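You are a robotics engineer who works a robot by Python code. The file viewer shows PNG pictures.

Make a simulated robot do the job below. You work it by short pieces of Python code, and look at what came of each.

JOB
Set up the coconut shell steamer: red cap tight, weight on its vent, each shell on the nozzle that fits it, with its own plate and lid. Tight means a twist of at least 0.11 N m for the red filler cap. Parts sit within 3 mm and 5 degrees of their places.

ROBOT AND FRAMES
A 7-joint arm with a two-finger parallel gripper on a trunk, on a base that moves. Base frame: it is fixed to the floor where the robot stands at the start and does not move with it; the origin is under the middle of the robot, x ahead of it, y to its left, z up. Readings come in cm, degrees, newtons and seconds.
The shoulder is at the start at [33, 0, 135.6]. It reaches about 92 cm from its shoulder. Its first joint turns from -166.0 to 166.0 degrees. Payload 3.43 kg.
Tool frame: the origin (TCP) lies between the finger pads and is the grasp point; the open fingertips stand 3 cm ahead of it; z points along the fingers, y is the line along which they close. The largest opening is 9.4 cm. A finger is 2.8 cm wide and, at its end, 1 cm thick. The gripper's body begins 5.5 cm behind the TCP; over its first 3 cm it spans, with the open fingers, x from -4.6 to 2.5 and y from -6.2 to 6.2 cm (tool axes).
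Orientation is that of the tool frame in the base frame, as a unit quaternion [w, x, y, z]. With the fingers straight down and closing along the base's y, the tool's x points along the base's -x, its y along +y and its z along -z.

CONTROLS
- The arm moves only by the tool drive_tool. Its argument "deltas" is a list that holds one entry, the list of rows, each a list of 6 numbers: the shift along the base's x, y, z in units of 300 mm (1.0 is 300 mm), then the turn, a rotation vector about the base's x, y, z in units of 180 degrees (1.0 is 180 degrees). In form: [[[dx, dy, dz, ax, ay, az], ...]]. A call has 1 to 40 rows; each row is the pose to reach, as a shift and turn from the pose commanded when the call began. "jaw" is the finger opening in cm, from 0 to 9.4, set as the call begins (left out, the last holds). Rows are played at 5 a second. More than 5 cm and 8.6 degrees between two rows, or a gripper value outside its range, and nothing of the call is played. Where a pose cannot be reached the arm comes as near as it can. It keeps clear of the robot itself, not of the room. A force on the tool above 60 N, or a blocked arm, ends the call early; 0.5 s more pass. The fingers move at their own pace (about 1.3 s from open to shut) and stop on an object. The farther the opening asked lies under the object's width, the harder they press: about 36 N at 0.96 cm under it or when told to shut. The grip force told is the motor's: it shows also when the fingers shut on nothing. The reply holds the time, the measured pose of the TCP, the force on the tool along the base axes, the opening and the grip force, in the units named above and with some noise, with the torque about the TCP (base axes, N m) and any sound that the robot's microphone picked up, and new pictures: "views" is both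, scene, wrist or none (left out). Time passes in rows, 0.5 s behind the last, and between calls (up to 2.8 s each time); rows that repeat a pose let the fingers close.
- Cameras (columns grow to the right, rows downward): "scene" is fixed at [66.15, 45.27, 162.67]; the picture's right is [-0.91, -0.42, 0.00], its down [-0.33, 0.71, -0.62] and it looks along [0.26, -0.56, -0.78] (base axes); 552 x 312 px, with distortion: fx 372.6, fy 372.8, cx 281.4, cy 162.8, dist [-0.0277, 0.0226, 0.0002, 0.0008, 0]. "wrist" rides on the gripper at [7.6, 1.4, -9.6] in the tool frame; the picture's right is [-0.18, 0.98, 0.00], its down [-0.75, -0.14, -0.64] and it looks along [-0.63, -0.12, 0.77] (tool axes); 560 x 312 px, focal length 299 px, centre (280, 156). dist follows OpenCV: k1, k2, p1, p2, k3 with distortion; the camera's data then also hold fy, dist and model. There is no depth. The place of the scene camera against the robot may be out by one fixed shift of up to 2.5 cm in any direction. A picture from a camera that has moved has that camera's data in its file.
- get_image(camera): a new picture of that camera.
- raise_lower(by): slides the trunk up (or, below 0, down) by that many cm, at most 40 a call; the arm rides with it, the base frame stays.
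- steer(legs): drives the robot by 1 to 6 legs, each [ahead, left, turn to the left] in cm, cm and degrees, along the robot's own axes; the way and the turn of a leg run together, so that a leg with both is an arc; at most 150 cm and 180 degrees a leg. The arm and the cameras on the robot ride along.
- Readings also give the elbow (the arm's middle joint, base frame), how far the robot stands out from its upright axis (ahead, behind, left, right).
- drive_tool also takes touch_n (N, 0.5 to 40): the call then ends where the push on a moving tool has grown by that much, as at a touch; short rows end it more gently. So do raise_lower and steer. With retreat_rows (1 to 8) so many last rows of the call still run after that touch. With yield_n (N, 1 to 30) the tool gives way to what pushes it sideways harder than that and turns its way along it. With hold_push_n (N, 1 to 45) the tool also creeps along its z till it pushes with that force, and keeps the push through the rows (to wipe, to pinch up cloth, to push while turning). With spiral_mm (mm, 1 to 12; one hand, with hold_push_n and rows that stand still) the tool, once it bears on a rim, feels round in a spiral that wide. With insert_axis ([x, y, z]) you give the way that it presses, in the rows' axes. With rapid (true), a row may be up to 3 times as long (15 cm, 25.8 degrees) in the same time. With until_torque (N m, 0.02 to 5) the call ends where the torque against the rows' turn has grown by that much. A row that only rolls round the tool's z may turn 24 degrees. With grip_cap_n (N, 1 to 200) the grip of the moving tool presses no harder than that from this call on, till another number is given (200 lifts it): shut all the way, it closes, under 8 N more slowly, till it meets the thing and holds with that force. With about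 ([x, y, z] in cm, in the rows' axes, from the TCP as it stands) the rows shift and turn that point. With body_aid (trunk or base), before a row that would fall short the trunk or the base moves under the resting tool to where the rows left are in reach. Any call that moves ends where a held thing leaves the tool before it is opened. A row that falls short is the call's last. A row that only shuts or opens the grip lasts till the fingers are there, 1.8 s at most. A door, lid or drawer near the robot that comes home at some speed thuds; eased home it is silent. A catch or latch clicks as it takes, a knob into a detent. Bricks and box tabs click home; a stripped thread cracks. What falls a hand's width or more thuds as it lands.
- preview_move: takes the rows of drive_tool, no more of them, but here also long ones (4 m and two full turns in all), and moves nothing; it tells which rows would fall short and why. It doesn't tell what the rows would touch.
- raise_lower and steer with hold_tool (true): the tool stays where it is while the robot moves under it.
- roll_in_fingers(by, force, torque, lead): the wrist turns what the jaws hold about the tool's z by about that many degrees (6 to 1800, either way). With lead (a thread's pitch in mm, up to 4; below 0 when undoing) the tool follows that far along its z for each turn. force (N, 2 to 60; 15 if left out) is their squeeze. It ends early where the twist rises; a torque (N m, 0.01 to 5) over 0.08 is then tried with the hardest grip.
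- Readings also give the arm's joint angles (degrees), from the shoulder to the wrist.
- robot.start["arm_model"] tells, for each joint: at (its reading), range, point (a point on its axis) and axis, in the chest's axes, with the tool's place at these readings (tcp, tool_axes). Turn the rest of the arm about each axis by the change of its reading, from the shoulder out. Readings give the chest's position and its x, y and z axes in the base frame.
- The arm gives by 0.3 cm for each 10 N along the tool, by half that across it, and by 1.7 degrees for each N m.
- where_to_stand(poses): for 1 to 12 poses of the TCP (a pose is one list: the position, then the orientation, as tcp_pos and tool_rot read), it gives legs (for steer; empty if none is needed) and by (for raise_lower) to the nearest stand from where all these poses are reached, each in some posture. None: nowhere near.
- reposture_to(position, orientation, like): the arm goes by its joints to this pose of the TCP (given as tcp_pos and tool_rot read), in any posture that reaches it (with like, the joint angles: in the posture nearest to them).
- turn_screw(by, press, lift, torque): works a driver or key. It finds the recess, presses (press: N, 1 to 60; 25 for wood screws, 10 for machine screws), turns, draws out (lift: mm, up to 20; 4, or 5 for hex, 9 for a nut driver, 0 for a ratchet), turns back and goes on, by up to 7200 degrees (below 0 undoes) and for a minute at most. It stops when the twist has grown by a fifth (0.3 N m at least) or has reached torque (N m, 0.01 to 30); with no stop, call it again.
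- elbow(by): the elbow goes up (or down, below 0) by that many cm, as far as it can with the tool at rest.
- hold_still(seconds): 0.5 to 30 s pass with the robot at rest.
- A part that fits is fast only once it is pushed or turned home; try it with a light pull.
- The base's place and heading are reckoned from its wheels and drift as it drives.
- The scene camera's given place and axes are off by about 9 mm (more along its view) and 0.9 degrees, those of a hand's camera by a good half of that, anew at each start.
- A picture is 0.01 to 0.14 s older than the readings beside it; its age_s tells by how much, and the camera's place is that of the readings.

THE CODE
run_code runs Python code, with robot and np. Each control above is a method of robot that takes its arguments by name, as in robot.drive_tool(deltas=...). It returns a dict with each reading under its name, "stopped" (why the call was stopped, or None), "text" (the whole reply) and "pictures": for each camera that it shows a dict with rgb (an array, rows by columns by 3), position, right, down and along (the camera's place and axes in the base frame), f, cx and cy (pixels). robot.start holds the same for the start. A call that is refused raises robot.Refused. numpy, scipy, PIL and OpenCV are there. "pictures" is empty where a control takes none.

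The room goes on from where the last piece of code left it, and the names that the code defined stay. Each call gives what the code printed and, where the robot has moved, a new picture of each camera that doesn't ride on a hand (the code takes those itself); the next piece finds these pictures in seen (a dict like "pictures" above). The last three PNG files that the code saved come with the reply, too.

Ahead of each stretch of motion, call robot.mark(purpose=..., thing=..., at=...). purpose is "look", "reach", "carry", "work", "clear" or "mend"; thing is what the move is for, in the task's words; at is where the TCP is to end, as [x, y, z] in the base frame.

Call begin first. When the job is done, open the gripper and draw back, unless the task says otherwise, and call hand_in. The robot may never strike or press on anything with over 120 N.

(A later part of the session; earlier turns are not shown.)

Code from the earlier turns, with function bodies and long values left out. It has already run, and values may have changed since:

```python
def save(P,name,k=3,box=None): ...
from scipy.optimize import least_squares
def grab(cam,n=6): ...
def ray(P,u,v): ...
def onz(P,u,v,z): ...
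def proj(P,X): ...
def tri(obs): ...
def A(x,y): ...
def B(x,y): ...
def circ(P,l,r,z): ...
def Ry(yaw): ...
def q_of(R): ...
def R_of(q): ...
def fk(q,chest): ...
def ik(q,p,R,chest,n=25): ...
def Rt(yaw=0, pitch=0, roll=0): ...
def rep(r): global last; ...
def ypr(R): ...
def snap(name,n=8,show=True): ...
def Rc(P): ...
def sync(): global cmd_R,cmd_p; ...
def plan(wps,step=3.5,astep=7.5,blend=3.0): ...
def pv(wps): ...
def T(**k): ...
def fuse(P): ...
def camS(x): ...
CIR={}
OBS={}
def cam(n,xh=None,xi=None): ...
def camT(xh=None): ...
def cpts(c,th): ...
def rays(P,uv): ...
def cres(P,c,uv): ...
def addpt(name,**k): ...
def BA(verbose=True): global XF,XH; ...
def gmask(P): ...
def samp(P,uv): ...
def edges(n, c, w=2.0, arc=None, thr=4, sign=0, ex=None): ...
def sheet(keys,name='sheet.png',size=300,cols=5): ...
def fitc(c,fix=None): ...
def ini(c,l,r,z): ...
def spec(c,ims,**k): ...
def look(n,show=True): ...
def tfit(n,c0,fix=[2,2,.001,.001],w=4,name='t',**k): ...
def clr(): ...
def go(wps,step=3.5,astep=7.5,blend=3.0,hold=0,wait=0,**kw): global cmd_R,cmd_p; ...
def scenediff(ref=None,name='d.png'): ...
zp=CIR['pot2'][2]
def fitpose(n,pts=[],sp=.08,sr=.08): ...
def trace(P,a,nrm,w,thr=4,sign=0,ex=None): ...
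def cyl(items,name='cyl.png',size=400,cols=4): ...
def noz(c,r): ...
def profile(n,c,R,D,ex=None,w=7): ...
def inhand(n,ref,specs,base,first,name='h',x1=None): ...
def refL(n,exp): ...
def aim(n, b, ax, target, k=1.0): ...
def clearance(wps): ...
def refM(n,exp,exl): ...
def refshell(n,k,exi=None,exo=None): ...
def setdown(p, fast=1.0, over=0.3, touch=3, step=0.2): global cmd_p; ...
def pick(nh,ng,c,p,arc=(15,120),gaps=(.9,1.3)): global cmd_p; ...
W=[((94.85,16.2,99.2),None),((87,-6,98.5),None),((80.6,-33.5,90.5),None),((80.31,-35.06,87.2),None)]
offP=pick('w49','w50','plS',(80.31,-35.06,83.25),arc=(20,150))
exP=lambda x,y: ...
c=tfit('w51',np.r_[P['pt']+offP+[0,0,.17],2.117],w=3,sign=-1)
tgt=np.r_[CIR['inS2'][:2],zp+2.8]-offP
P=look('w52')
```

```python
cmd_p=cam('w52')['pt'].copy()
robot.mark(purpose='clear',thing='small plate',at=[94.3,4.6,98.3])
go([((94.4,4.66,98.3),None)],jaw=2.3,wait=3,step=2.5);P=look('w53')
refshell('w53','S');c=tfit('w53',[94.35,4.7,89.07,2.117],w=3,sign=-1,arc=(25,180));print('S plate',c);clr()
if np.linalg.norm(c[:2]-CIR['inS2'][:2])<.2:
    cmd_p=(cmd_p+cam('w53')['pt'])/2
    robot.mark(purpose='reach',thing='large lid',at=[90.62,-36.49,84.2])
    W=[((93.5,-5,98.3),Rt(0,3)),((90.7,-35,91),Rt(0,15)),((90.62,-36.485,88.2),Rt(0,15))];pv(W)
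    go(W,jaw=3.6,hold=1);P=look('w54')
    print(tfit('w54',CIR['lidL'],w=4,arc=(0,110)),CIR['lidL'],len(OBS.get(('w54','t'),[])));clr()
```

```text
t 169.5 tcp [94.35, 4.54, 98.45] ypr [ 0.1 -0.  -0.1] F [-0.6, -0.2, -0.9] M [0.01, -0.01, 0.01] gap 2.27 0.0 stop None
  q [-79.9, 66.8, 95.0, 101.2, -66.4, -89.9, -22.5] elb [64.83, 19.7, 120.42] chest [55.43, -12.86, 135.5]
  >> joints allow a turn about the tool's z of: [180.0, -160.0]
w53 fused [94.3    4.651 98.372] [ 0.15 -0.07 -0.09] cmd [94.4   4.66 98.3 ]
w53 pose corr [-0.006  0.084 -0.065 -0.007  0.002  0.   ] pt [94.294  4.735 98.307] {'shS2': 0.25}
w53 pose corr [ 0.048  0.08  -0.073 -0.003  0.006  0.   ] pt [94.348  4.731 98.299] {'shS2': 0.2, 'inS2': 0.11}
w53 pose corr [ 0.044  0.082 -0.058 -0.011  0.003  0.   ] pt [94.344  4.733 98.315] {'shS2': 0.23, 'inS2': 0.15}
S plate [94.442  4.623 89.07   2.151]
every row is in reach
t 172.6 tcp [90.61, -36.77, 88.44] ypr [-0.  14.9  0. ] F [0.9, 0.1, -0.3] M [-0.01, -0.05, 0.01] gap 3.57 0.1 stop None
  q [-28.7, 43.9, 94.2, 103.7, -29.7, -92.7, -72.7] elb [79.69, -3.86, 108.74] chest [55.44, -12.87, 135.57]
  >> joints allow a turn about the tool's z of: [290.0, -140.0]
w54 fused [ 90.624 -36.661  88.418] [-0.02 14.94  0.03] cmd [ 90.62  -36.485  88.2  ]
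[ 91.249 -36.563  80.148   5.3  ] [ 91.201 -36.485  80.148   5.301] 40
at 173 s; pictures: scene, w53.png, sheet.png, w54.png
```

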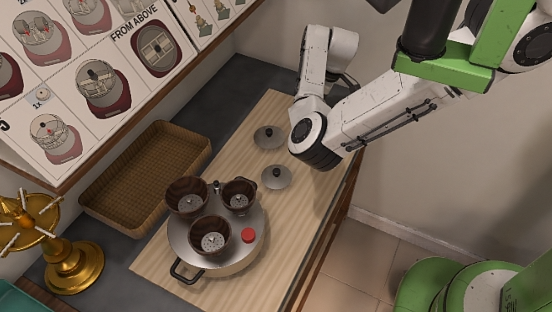

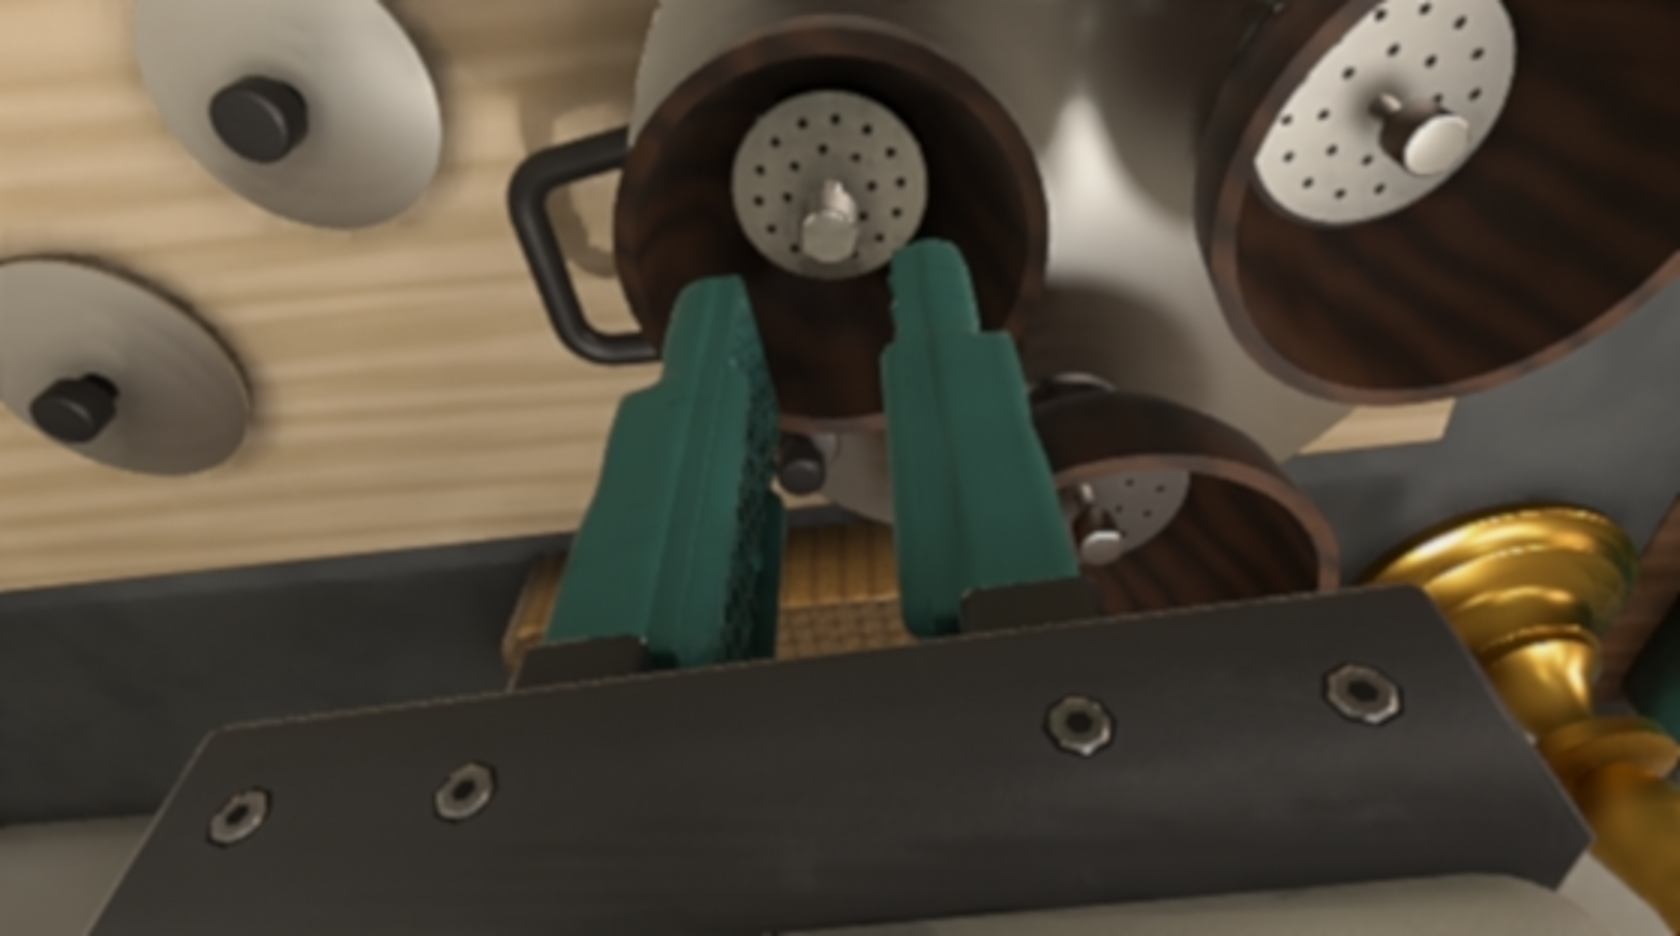

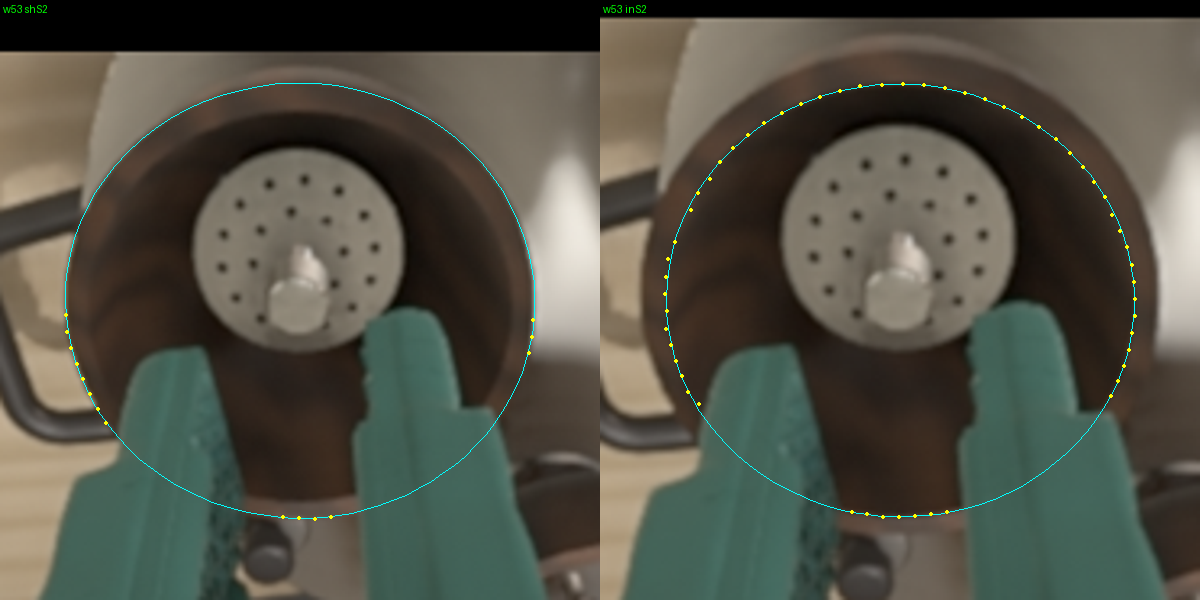

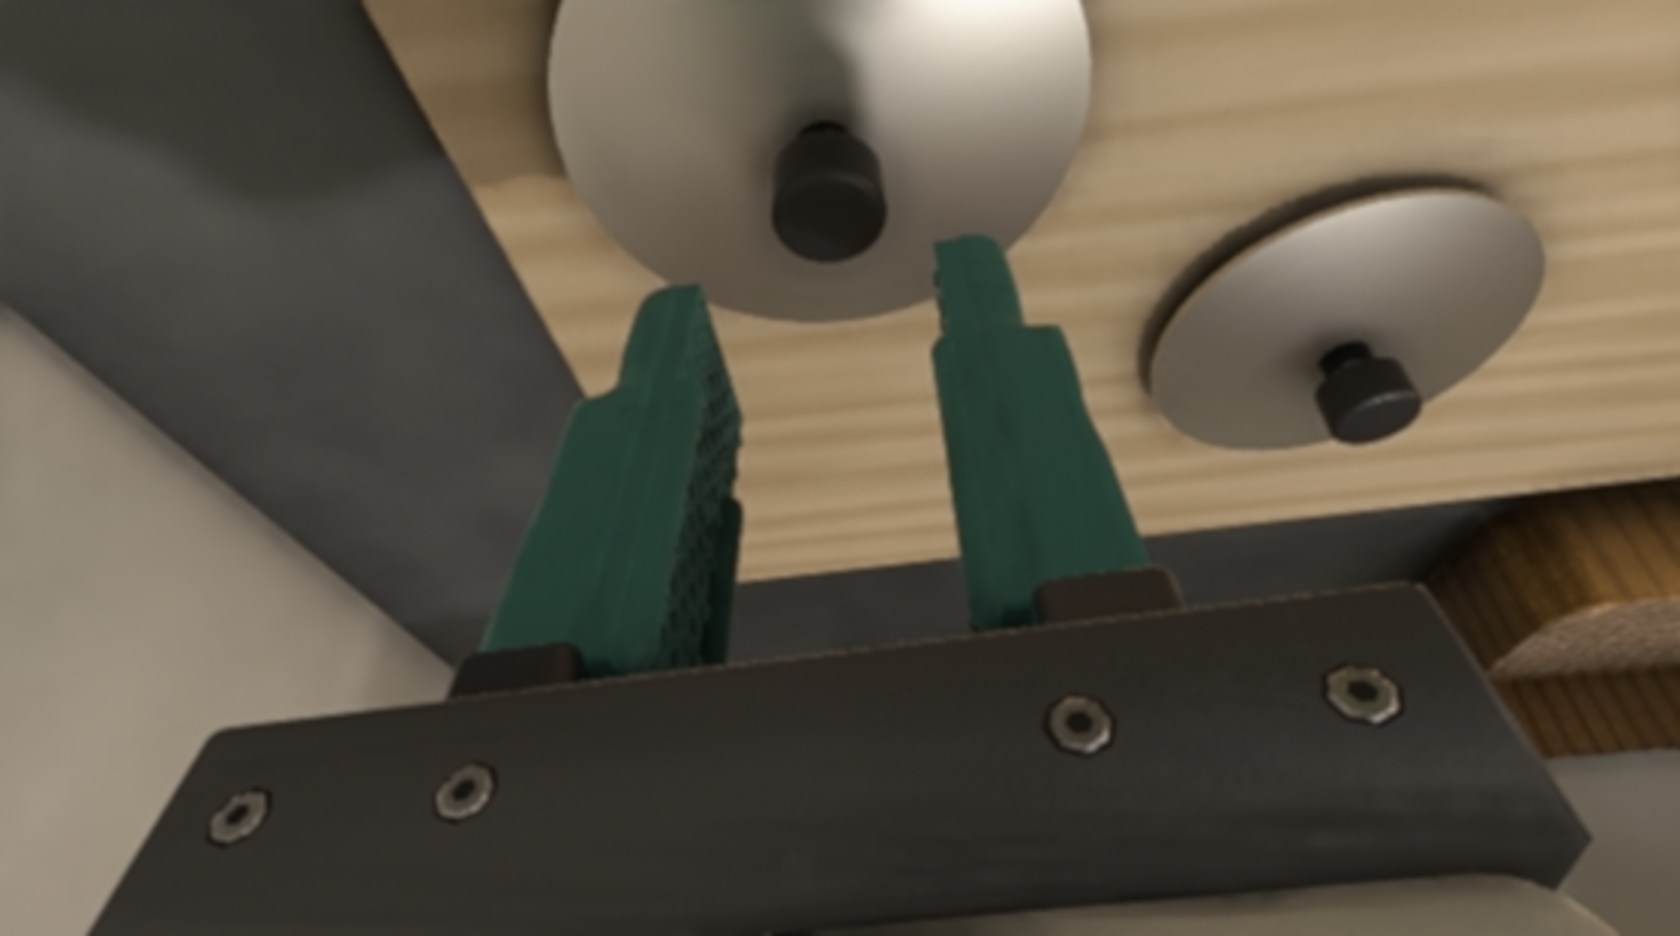

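```python
offP=pick('w54','w55','lidL',(90.62,-36.52,84.25),arc=(0,115),gaps=(1.7,2.4))
robot.mark(purpose='carry',thing='large lid',at=[103.9,10.05,98.0])
go([((91,-35.5,90),None),((101,-8,101.2),None),((104.47-offP[0],10.0-offP[1],100.4),None)],blend=4,step=3.2,hold=1);P=look('w56')
for n in('w42','w43','w44','w56'): print(n,tfit(n,CIR['wk2'],w=3,sign=1,arc=(0,90)),cam(n)['pt'])
clr()
```

```text
w54 pose corr [-0.06   0.077  0.015  0.012  0.011  0.001] pt [ 90.564 -36.583  88.434] {'lidL': 0.11}
t 173.8 tcp [90.59, -36.54, 84.11] ypr [-0.  14.9  0. ] F [0.3, -0.1, -0.6] M [-0.03, 0.0, 0.0] gap 3.57 0.0 stop None
  q [-29.8, 41.2, 96.9, 98.6, -26.8, -87.2, -71.1] elb [77.97, -4.18, 107.13] chest [55.44, -12.87, 135.56]
  >> joints allow a turn about the tool's z of: [290.0, -140.0]
t 175.2 tcp [90.61, -36.56, 84.12] ypr [-0.  14.9  0. ] F [-0.6, 0.1, 1.7] M [0.02, -0.06, 0.05] gap 2.08 18.0 stop None
  q [-29.7, 41.2, 96.8, 98.5, -26.8, -87.2, -71.0] elb [77.97, -4.18, 107.13] chest [55.43, -12.87, 135.56]
  >> mean force: [0.15, -0.1, 0.19]
  >> joints allow a turn about the tool's z of: [290.0, -140.0]
w55 fused [ 90.641 -36.612  84.145] [-0.02 14.89  0.02] cmd [ 90.62 -36.52  84.25]
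[ 91.196 -36.627  80.147   5.299] [ 0.555 -0.015 -4.985] 32
t 179.6 tcp [104.0, 10.03, 100.22] ypr [-0.  14.9  0. ] F [0.5, -0.5, 0.4] M [0.0, 0.0, 0.01] gap 2.08 17.1 stop None
  q [-76.4, 67.0, 87.9, 88.7, -63.9, -76.8, -11.8] elb [66.9, 19.5, 120.96] chest [55.44, -12.86, 135.54]
  >> joints allow a turn about the tool's z of: [190.0, -190.0]
w56 fused [104.015  10.084 100.189] [ 0.03 14.88 -0.03] cmd [103.915  10.015 100.4  ]
w42 [101.867   2.497  89.805   0.671] [104.013  10.141  99.746]
w43 [101.95    2.406  89.805   0.671] [103.946  10.241  93.026]
w44 [101.915   2.461  89.805   0.671] [102.975  10.185  99.183]
w56 [101.801   2.339  89.805   0.671] [104.015  10.084 100.189]
at 180 s; pictures: scene, a.png, w56.png
```

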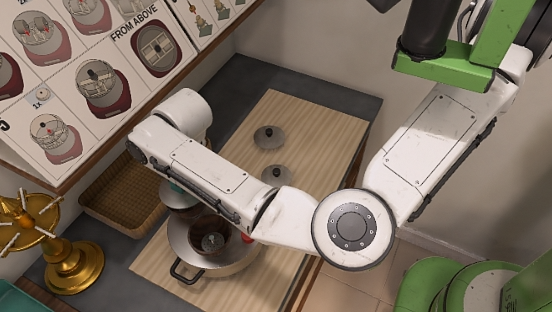

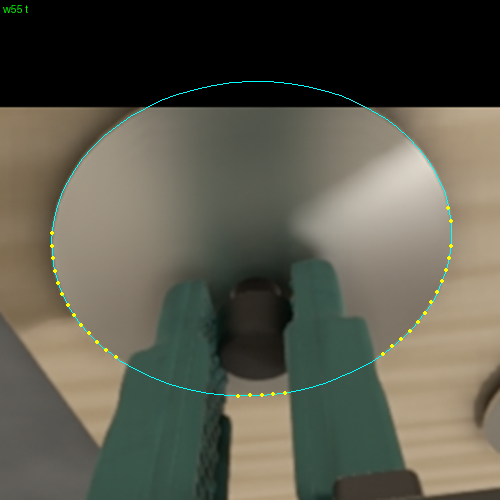

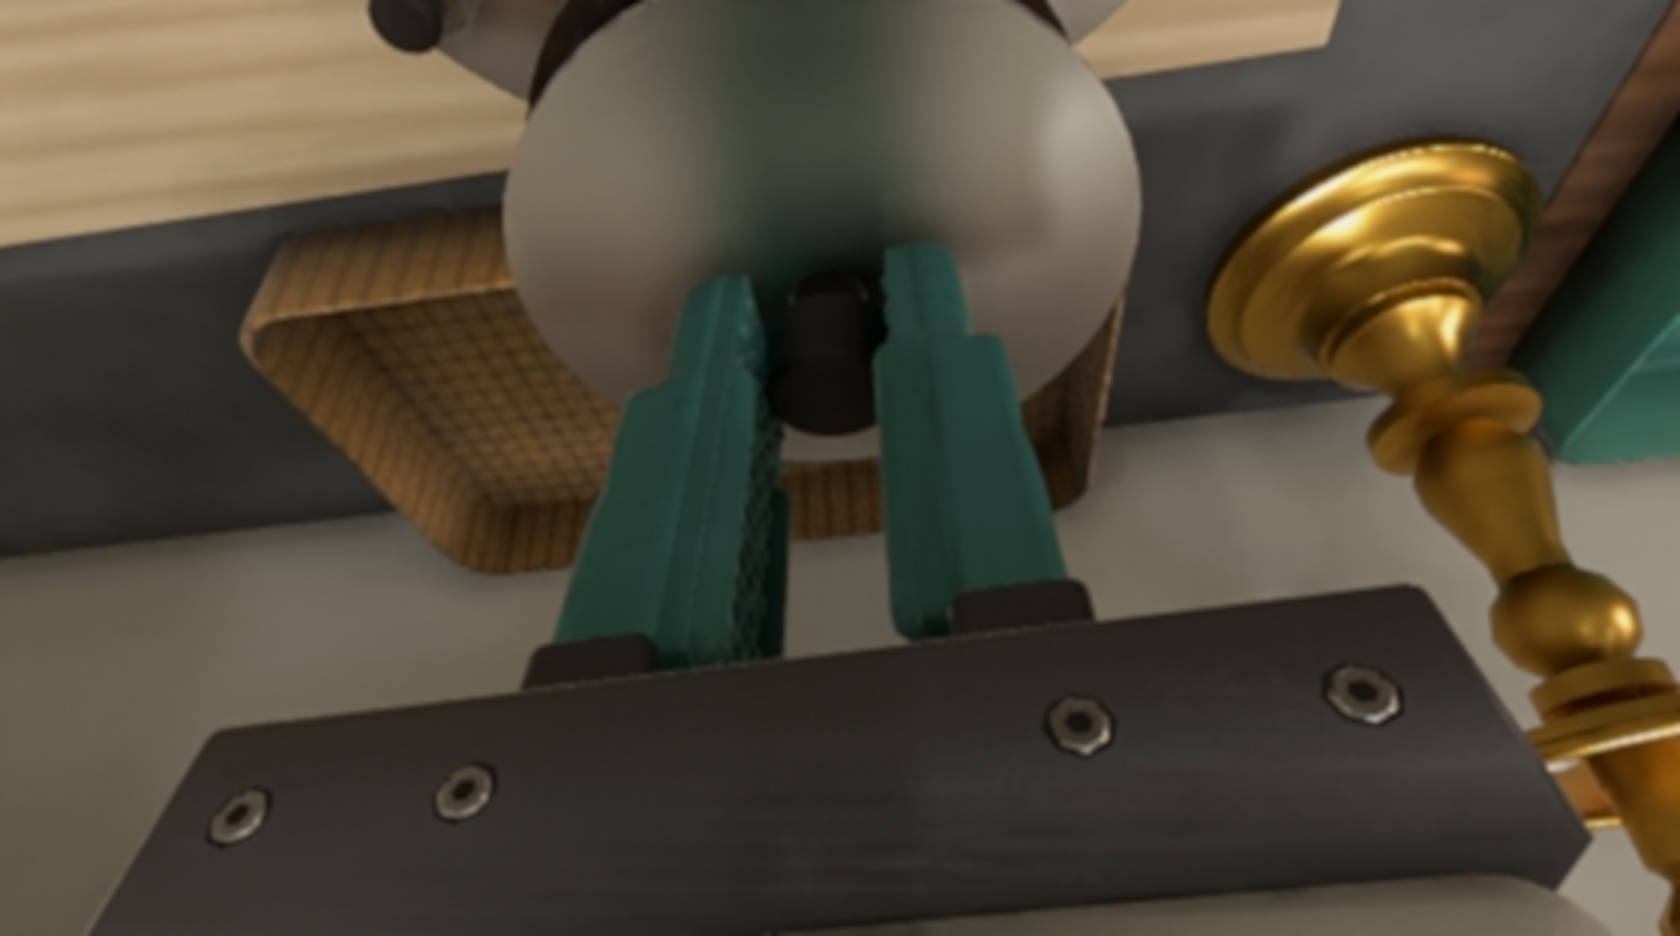

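```python
def match(n,ref,feats,hw=12):
    out=[];Pr=cam(ref);P=cam(n)
    for (u,v,z) in feats:
        X=onz(Pr,u/3,v/3,z);g=np.mgrid[-hw:hw+1,-hw:hw+1].reshape(2,-1).T[:,::-1]+[u/3,v/3];d=rays(Pr,g);G=Pr['position']+d*((z-Pr['position'][2])/d[:,2])[:,None]
        T_=samp(Pr,g);uv=proj(P,G);nz=lambda a:((a-a.mean(0))/a.std()).ravel()
        s=least_squares(lambda t:nz(samp(P,uv+t))-nz(T_),[0.,0.],diff_step=None,x_scale=1,jac=lambda t:np.stack([(nz(samp(P,uv+t+e))-nz(samp(P,uv+t-e)))/.4 for e in(np.array([.2,0]),np.array([0,.2]))],1))
        print('   ',(u,v),s.x.round(2),round(float(np.mean(s.fun**2)),3));out.append((X,proj(P,X)[0]+s.x))
    return out
CIR['wk2'][:2]=[101.885,2.48]
n='w56';edges(n,'wk2',w=3,sign=1,arc=(0,90))
pts=match(n,'w42',[(1338,52,79.16),(252,345,84),(490,572,84),(1225,330,79),(1480,160,79)])
fitpose(n,pts,sp=.15)
P=cam(n);c=tfit(n,np.r_[P['pt']+offP+[0,0,.985],5.3],w=3,arc=(0,115));print(c[:3]-P['pt'],offP);clr()
cyl([(n,[CIR['shL2'],CIR['pot2']])],size=1200,cols=1)
```

```text
(1338, 52) [-0.94 -0.92] 0.0
    (252, 345) [-1.73 -0.17] 0.011
    (490, 572) [-0.82 -0.3 ] 0.004
    (1225, 330) [-0.69 -0.83] 0.003
    (1480, 160) [ 0.35 -0.68] 0.019
w56 pose corr [ 0.096  0.119 -0.031  0.007 -0.06  -0.05 ] pt [104.111  10.204 100.158] {'wk2': 0.09}
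[ 0.597 -0.014 -3.999] [ 0.555 -0.015 -4.985]
at 180 s; pictures: cyl.png
```

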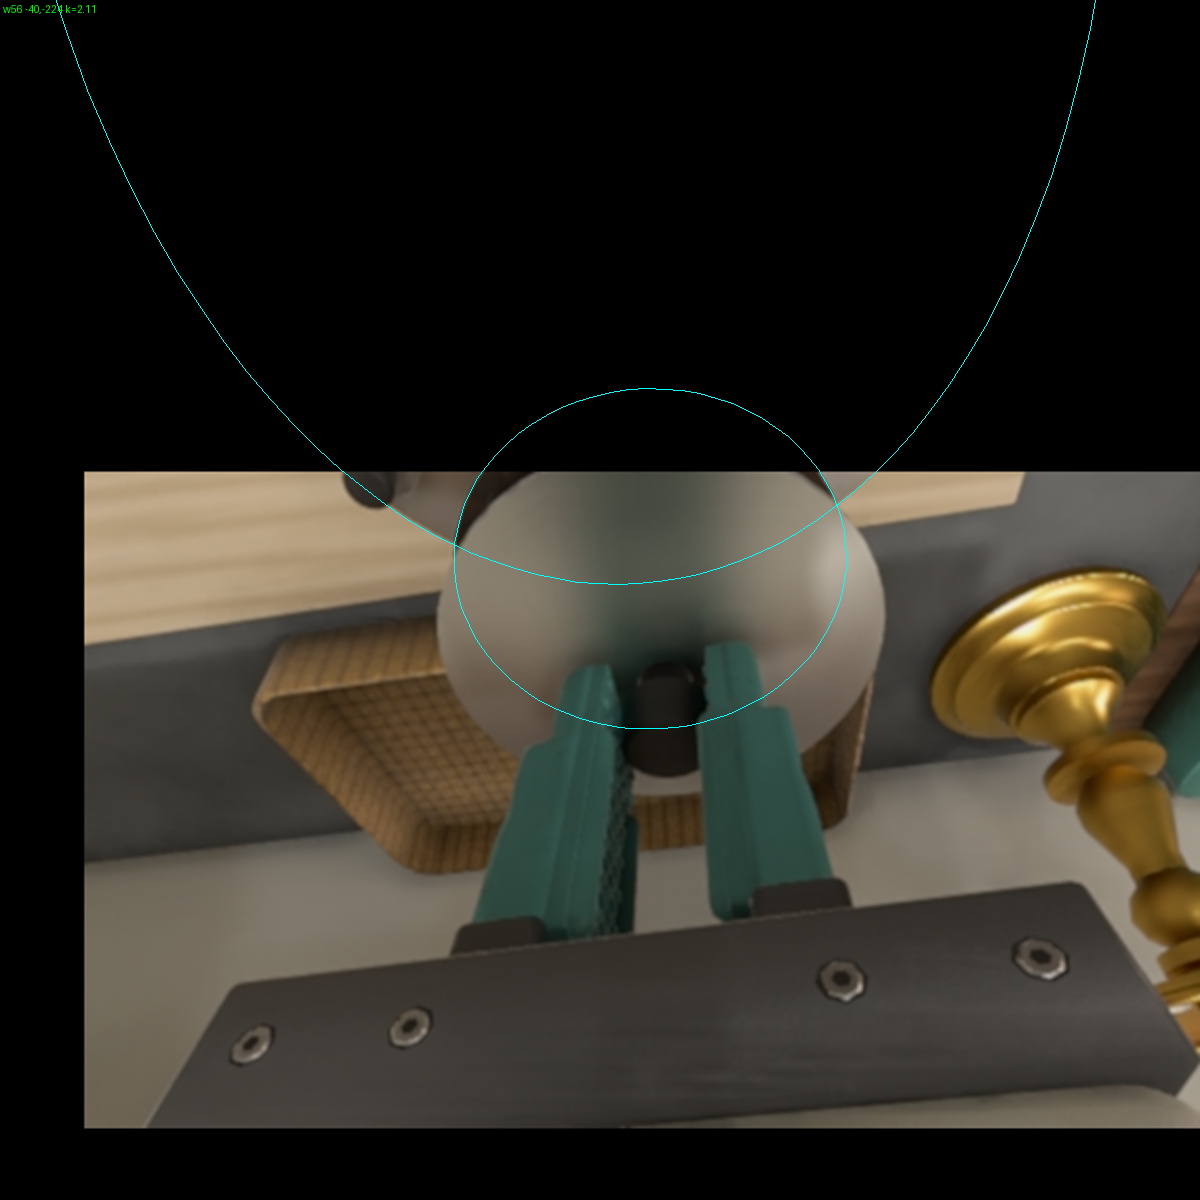

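```python
cmd_p=P['pt'].copy();tgt=np.array([103.90,10.055,97.93])
setdown(tgt,fast=1.2,over=.4,touch=5);P=look('w57')
n='w57';edges(n,'wk2',w=3,sign=1,arc=(0,90))
pts=match(n,'w44',[(1333,92,79.16),(266,372,84),(1225,355,79)]);fitpose(n,pts,sp=.15)
```

```text
t 182.5 tcp [103.73, 9.77, 98.15] ypr [-0.  14.9  0. ] F [1.3, 0.4, 1.6] M [-0.01, -0.01, 0.0] gap 2.08 17.5 stop stopped in row 11: the force on the tool changed by as much as was asked; the commanded pose now lies on the row's line, as far along as the tool got
  q [-76.8, 64.9, 89.1, 87.9, -61.9, -75.2, -11.3] elb [66.88, 18.75, 119.71] chest [55.44, -12.86, 135.54]
  >> joints allow a turn about the tool's z of: [190.0, -190.0]
  >> stopped in row 11: the force on the tool changed by as much as was asked; the commanded pose now lies on the row's line, as far along as the tool got
w57 fused [103.755   9.846  98.061] [-0.01 14.96 -0.02] cmd [103.9    10.055  98.15 ]
    (1333, 92) [-0.68 -0.04] 0.0
    (266, 372) [-1.92  0.31] 0.012
    (1225, 355) [-0.67  0.2 ] 0.004
w57 pose corr [ 0.055  0.19  -0.139 -0.052 -0.1   -0.087] pt [103.81   10.036  97.922] {'wk2': 0.15}
at 183 s; pictures: scene, w57.png
```

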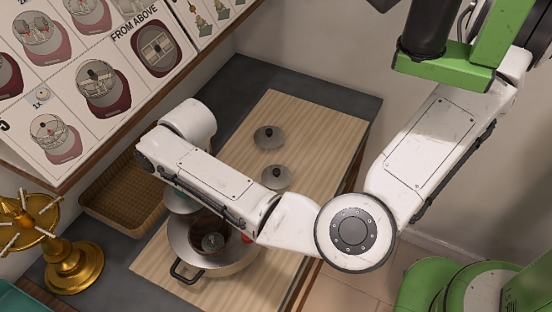

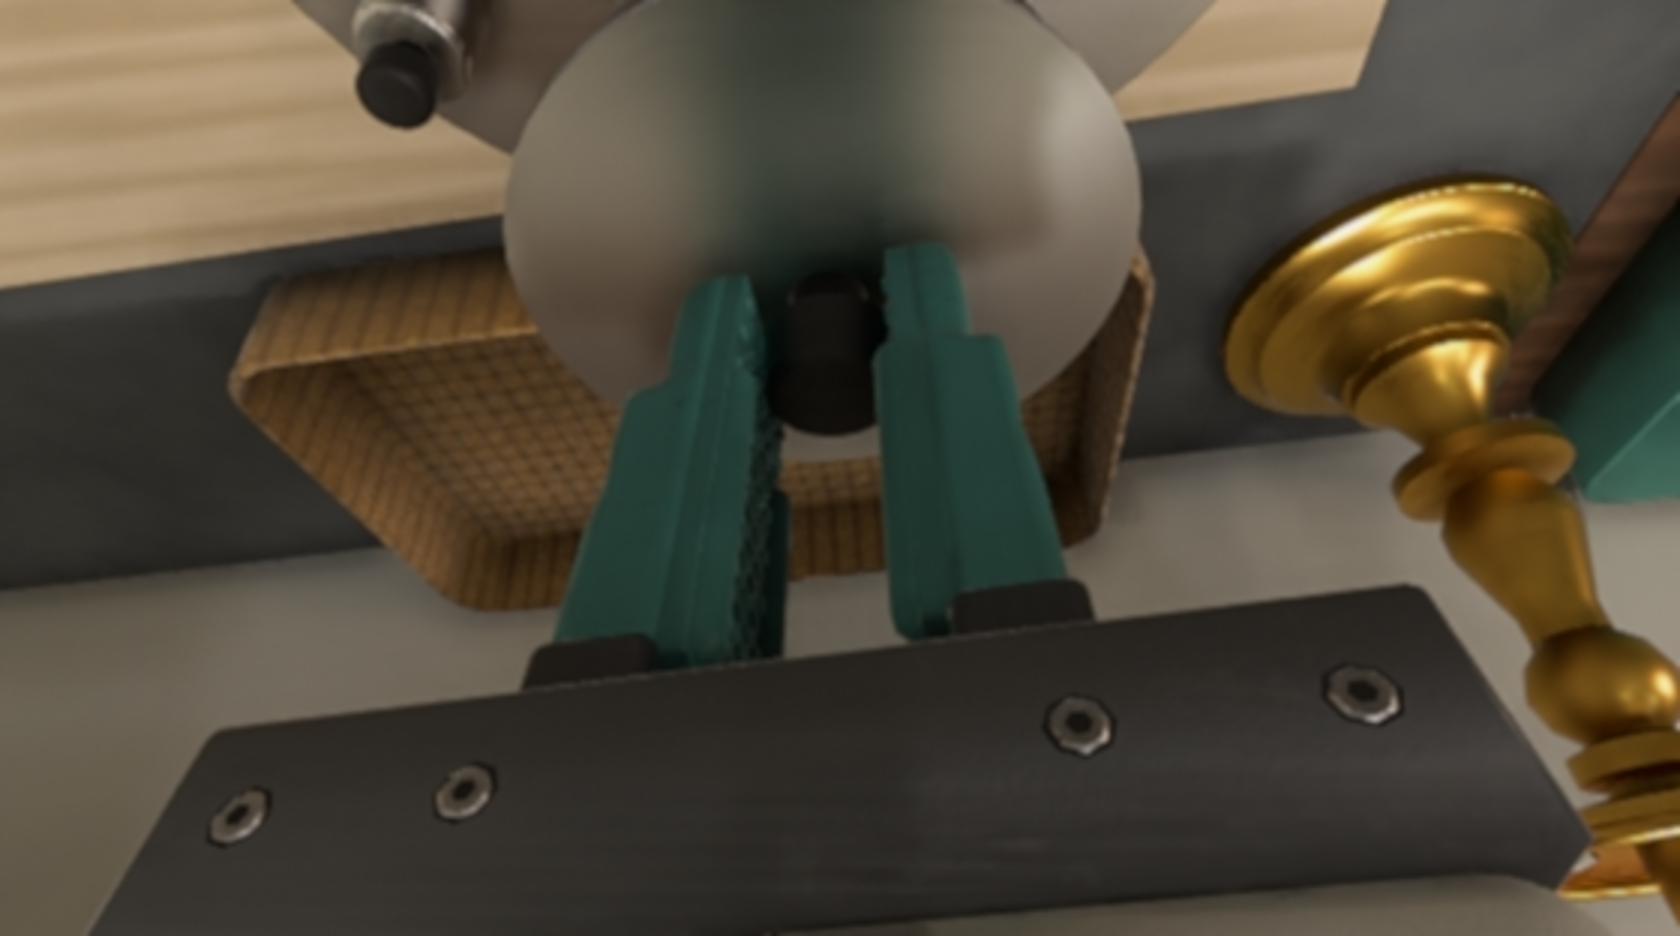

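```python
robot.mark(purpose='work',thing='large lid',at=[103.85,10.04,97.9])
cmd_p=cam('w57')['pt'].copy()
go([(cmd_p+[.06,.01,-.5],None)],step=.3,hold=2);P=look('w58',False)
n='w58';edges(n,'wk2',w=3,sign=1,arc=(0,90))
pts=match(n,'w44',[(1333,92,79.16),(266,372,84),(1225,355,79)]);fitpose(n,pts,sp=.15)
P=cam(n);c=tfit(n,np.r_[P['pt']+offP+[0,0,.985],5.3],w=3,arc=(0,115));print(c,c[:3]-P['pt']);clr()
```

```text
t 183.6 tcp [103.75, 9.77, 98.15] ypr [-0.  14.9  0. ] F [-1.3, -0.9, 10.2] M [0.03, 0.01, 0.01] gap 2.08 17.6 stop None
  q [-76.8, 64.8, 89.1, 87.8, -61.9, -75.2, -11.2] elb [66.88, 18.75, 119.71] chest [55.4, -12.87, 135.56]
  >> mean force: [-1.16, -0.97, 10.4]
  >> joints allow a turn about the tool's z of: [190.0, -190.0]
  (synced)
w58 fused [103.77    9.85   98.061] [-0.02 14.96 -0.04] cmd [103.75   9.77  98.15]
    (1333, 92) [-0.55  0.2 ] 0.001
    (266, 372) [-1.85  0.3 ] 0.012
    (1225, 355) [-0.58  0.6 ] 0.004
w58 pose corr [ 0.066  0.199 -0.147 -0.098 -0.044 -0.075] pt [103.837  10.049  97.914] {'wk2': 0.16}
[104.44   10.022  93.915   5.301] [ 0.603 -0.027 -3.999]
at 184 s; pictures: scene
```

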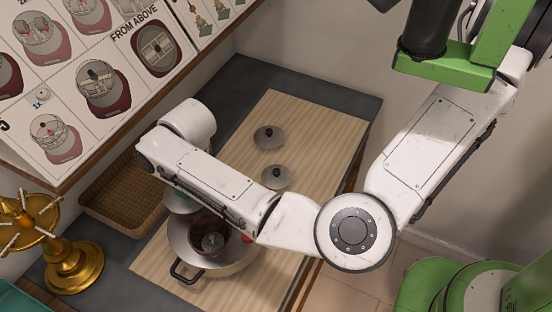

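```python
cmd_p=np.array([103.84,9.95,97.62])
robot.mark(purpose='reach',thing='middle lid',at=[99.72,-24.26,84.25])
W=[((103.2,9.95,101.6),None),((100.3,-10,99.5),None),((99.72,-23.5,91),None),((99.72,-24.26,88.2),None)];pv(W)
go(W,jaw=3.6,wait=3,blend=1.6,hold=1);P=look('w59')
print(tfit('w59',CIR['lidM'],w=4,arc=(0,110)),CIR['lidM'],len(OBS.get(('w59','t'),[])));clr()
```

```text
every row is in reach
t 188.4 tcp [99.64, -24.23, 88.07] ypr [-0.  14.9  0. ] F [0.4, 0.4, 0.1] M [-0.03, 0.02, 0.0] gap 3.54 0.0 stop None
  q [-45.1, 49.7, 95.5, 97.6, -37.2, -82.1, -54.9] elb [77.6, 4.22, 111.14] chest [55.44, -12.87, 135.54]
  >> joints allow a turn about the tool's z of: [270.0, -160.0]
w59 fused [ 99.692 -24.136  88.027] [-0.03 14.91 -0.04] cmd [ 99.72 -24.26  88.2 ]
[100.357 -24.145  80.122   4.816] [100.297 -24.258  80.123   4.818] 37
at 188 s; pictures: scene, w59.png
```

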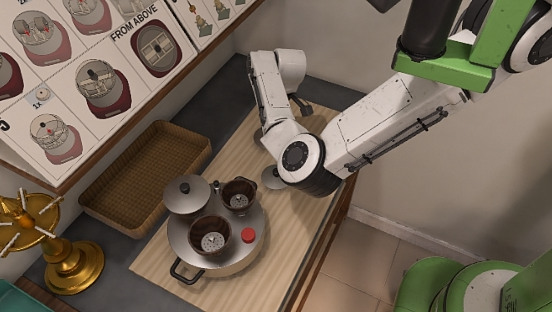

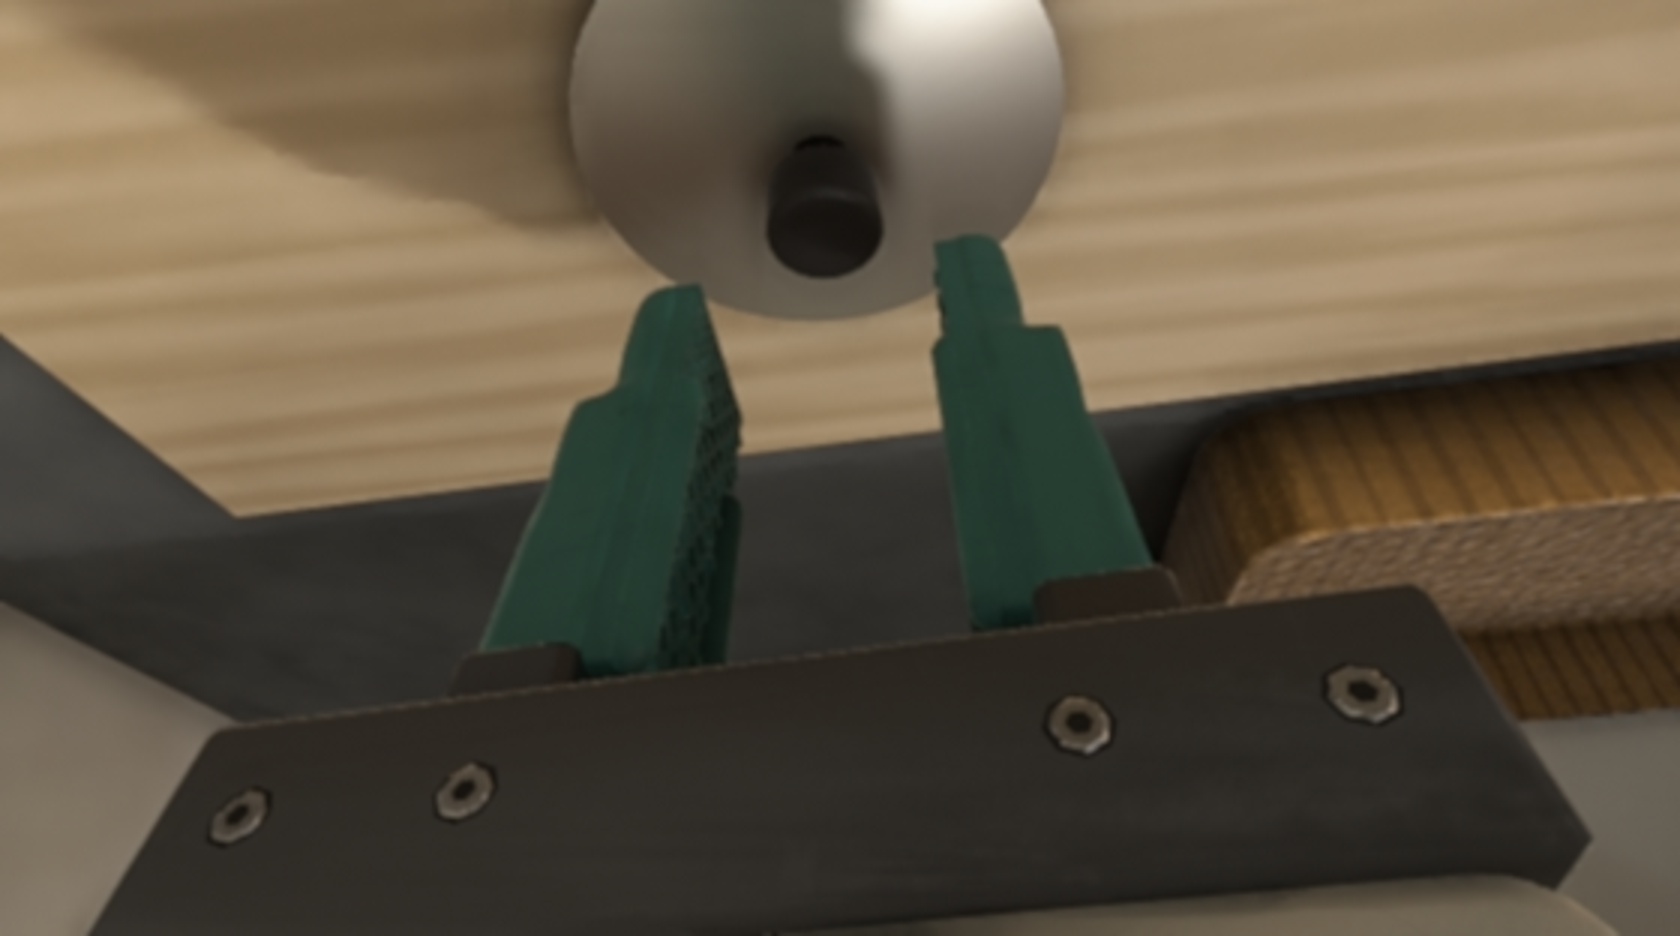

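```python
offP=pick('w59','w60','lidM',(99.72,-24.26,84.22),arc=(0,115),gaps=(1.7,2.4))
robot.mark(purpose='carry',thing='middle lid',at=[94.27,16.2,97.5])
go([((99.3,-23.5,90.5),None),((94.5,-9,100.6),None),((94.85-offP[0],16.2-offP[1],100.2),None)],blend=4,step=3.2,hold=1);P=look('w61')
```

```text
w59 pose corr [-0.101 -0.107  0.051 -0.009  0.012 -0.001] pt [ 99.591 -24.243  88.078] {'lidM': 0.09}
t 189.3 tcp [99.69, -24.25, 84.08] ypr [-0.  14.9  0. ] F [0.1, -0.7, -0.2] M [0.02, -0.01, 0.02] gap 3.54 0.0 stop None
  q [-45.0, 46.9, 97.0, 92.4, -34.7, -77.5, -53.1] elb [76.85, 3.6, 109.82] chest [55.44, -12.87, 135.54]
  >> joints allow a turn about the tool's z of: [270.0, -160.0]
t 190.9 tcp [99.72, -24.25, 84.12] ypr [-0.  14.9  0. ] F [-0.7, 0.1, 1.0] M [-0.03, 0.03, -0.02] gap 2.09 17.2 stop None
  q [-45.0, 47.0, 96.9, 92.4, -34.7, -77.5, -53.1] elb [76.83, 3.64, 109.68] chest [55.43, -12.87, 135.54]
  >> mean force: [-0.15, 0.26, 0.51]
  >> joints allow a turn about the tool's z of: [270.0, -160.0]
w60 fused [ 99.798 -24.227  84.092] [-0.07 14.86  0.  ] cmd [ 99.72 -24.26  84.22]
[100.32  -24.249  80.122   4.814] [ 0.522 -0.022 -4.932] 27
t 195.1 tcp [94.44, 16.03, 100.16] ypr [-0.1 14.9  0. ] F [0.4, -0.2, -0.8] M [0.01, -0.01, -0.01] gap 2.09 16.9 stop None
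  q [-94.0, 69.7, 94.7, 98.3, -67.7, -73.7, -5.6] elb [56.56, 21.91, 122.43] chest [55.43, -12.85, 135.5]
  >> joints allow a turn about the tool's z of: [170.0, -200.0]
w61 fused [ 94.441  16.088 100.106] [-0.08 14.91  0.01] cmd [ 94.328  16.222 100.2  ]
at 195 s; pictures: scene, a.png, w61.png
```

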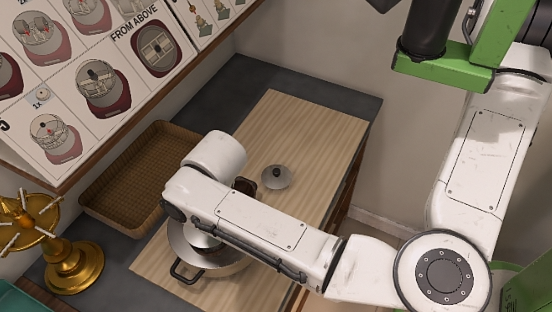

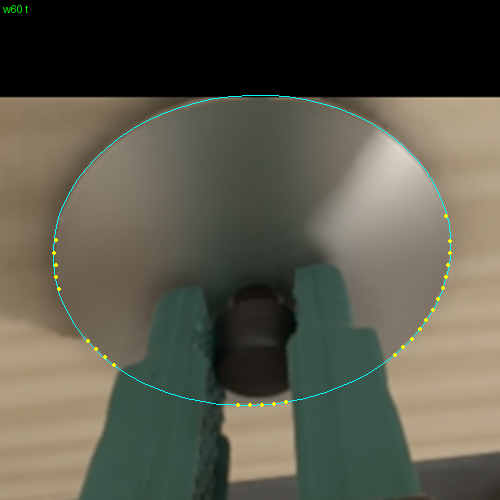

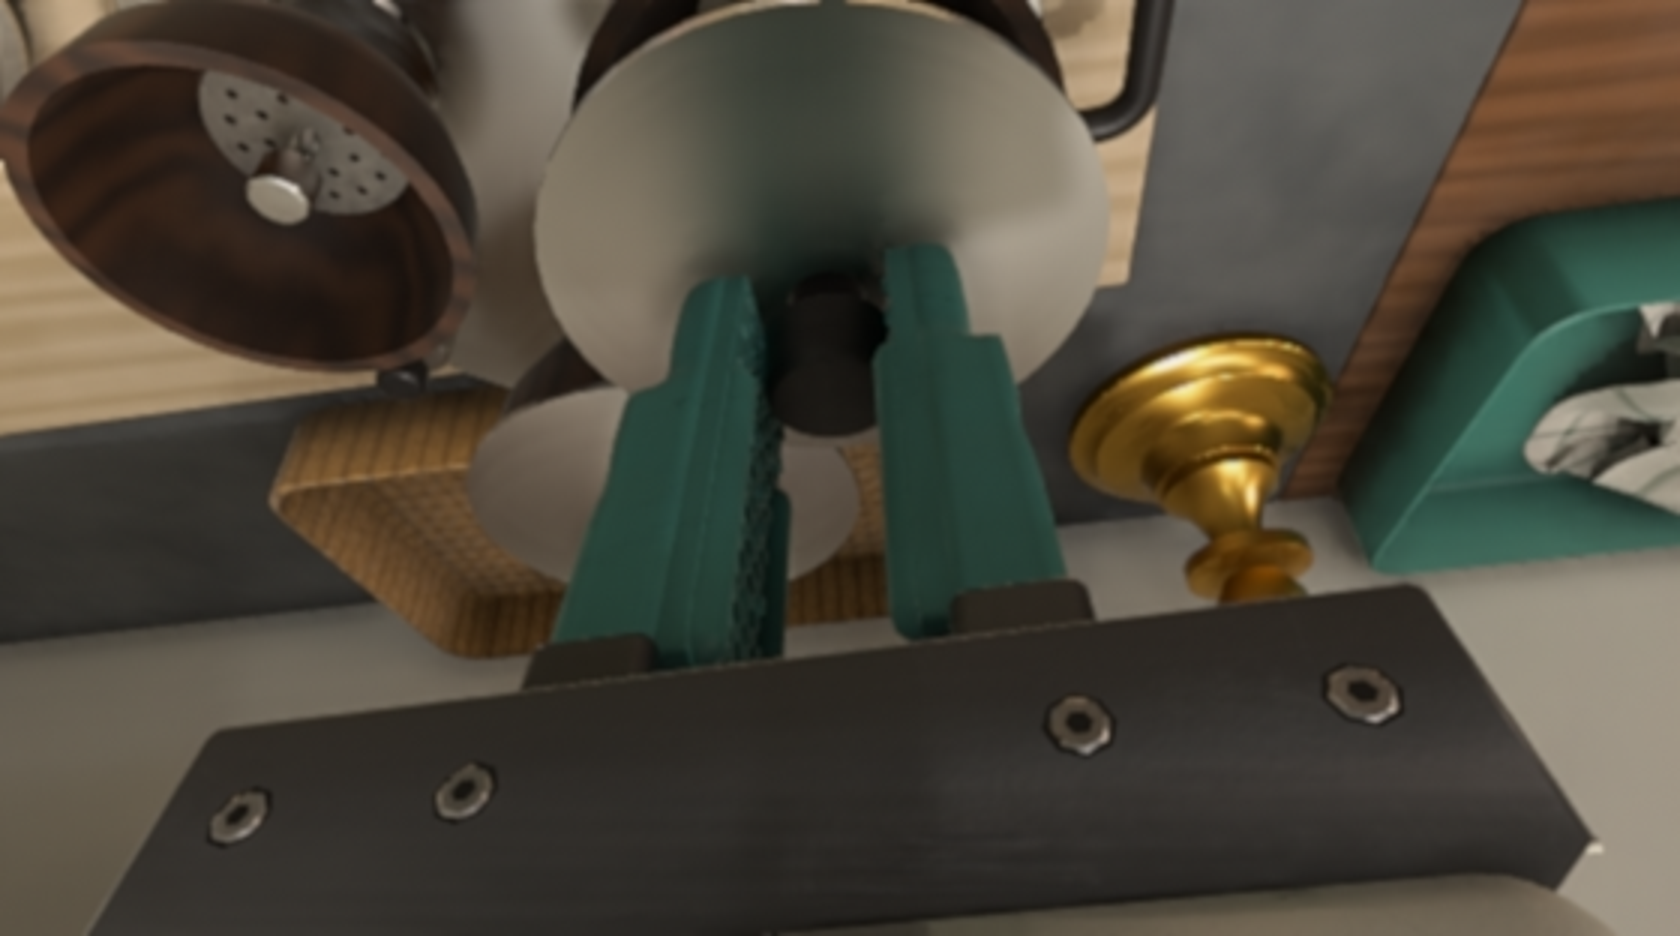

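```python
CIR['lidL2']=np.array([104.44,10.02,93.92,5.3])
def refM2(n,own=True):
    edges(n,'shS2',w=4,arc=(0,70),sign=1,thr=10);fitpose(n,sp=.15);edges(n,'inS2',w=1.8,thr=1.5,sign=1);edges(n,'lidL2',w=2,arc=(0,100))
    if own: edges(n,'shM2',w=2,sign=1,thr=6,ex=lambda x,y:y>70)
    fitpose(n,sp=.15)
refM2('w61');sheet([('w61',c) for c in('inS2','lidL2','shM2')],size=550,cols=3)
n='w61';P=cam(n);c=tfit(n,np.r_[P['pt']+offP+[0,0,.962],4.815],w=3,arc=(0,115));print(c,c[:3]-P['pt'],offP)
print('M rim',tfit(n,CIR['shM2'],w=2,sign=1,thr=6,ex=lambda x,y:y>70),len(OBS.get((n,'t'),[])));clr()
```

```text
w61 pose corr [ 0.018  0.117 -0.054  0.01   0.001  0.001] pt [ 94.459  16.204 100.052] {'shS2': 0.08}
w61 pose corr [ 0.037  0.058 -0.08   0.099  0.006  0.064] pt [ 94.478  16.146 100.026] {'shS2': 0.12, 'inS2': 0.13, 'lidL2': 0.3, 'shM2': 0.35}
[95.066 16.13  96.056  4.815] [ 0.587 -0.016 -3.97 ] [ 0.522 -0.022 -4.932]
M rim [94.825 16.223 93.3    4.563] 8
at 195 s; pictures: sheet.png
```

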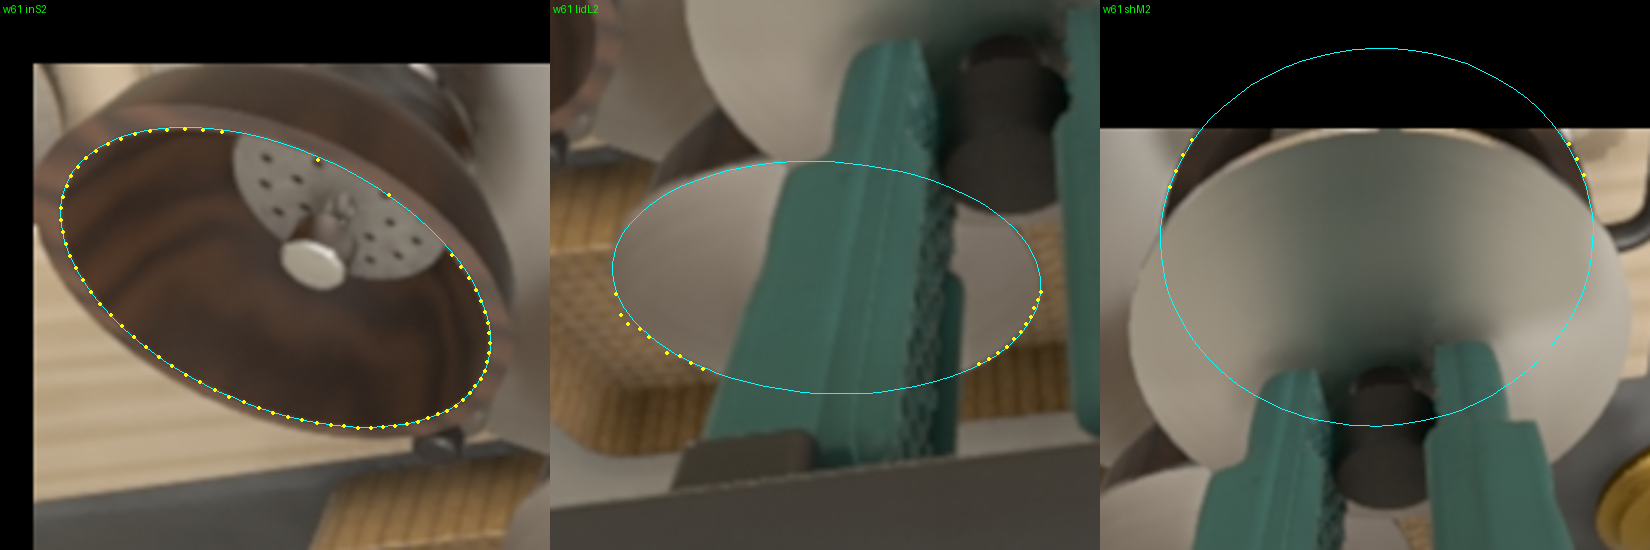

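```python
cmd_p=P['pt'].copy();tgt=np.array([94.29,16.21,97.44])
setdown(tgt,fast=1.2,over=.55,touch=8);P=look('w62')
refM2('w62',False)
n='w62';P=cam(n);c=tfit(n,np.r_[P['pt']+offP+[0,0,.962],4.815],w=3,arc=(0,115));print(c,c[:3]-P['pt']);clr()
```

```text
t 198.3 tcp [94.19, 16.01, 97.48] ypr [-0.1 14.9  0. ] F [-1.8, -0.3, 1.5] M [-0.04, -0.02, -0.01] gap 2.09 17.6 stop stopped in row 12: the force on the tool changed by as much as was asked; the commanded pose now lies on the row's line, as far along as the tool got
  q [-94.4, 67.3, 96.3, 96.7, -65.6, -71.9, -4.3] elb [56.5, 21.35, 120.9] chest [55.43, -12.86, 135.5]
  >> joints allow a turn about the tool's z of: [180.0, -200.0]
  >> stopped in row 12: the force on the tool changed by as much as was asked; the commanded pose now lies on the row's line, as far along as the tool got
w62 fused [94.18  16.066 97.385] [-0.09 14.9   0.01] cmd [94.29 16.21 97.48]
w62 pose corr [ 0.427  0.294  0.067  0.011 -0.005  0.008] pt [94.607 16.36  97.452] {'shS2': 0.66}
w62 pose corr [ 0.398  0.221  0.029  0.019  0.003 -0.054] pt [94.578 16.287 97.414] {'shS2': 0.84, 'inS2': 0.72, 'lidL2': 0.41}
[95.132 16.272 93.444  4.814] [ 0.554 -0.015 -3.97 ]
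at 198 s; pictures: scene, w62.png
```

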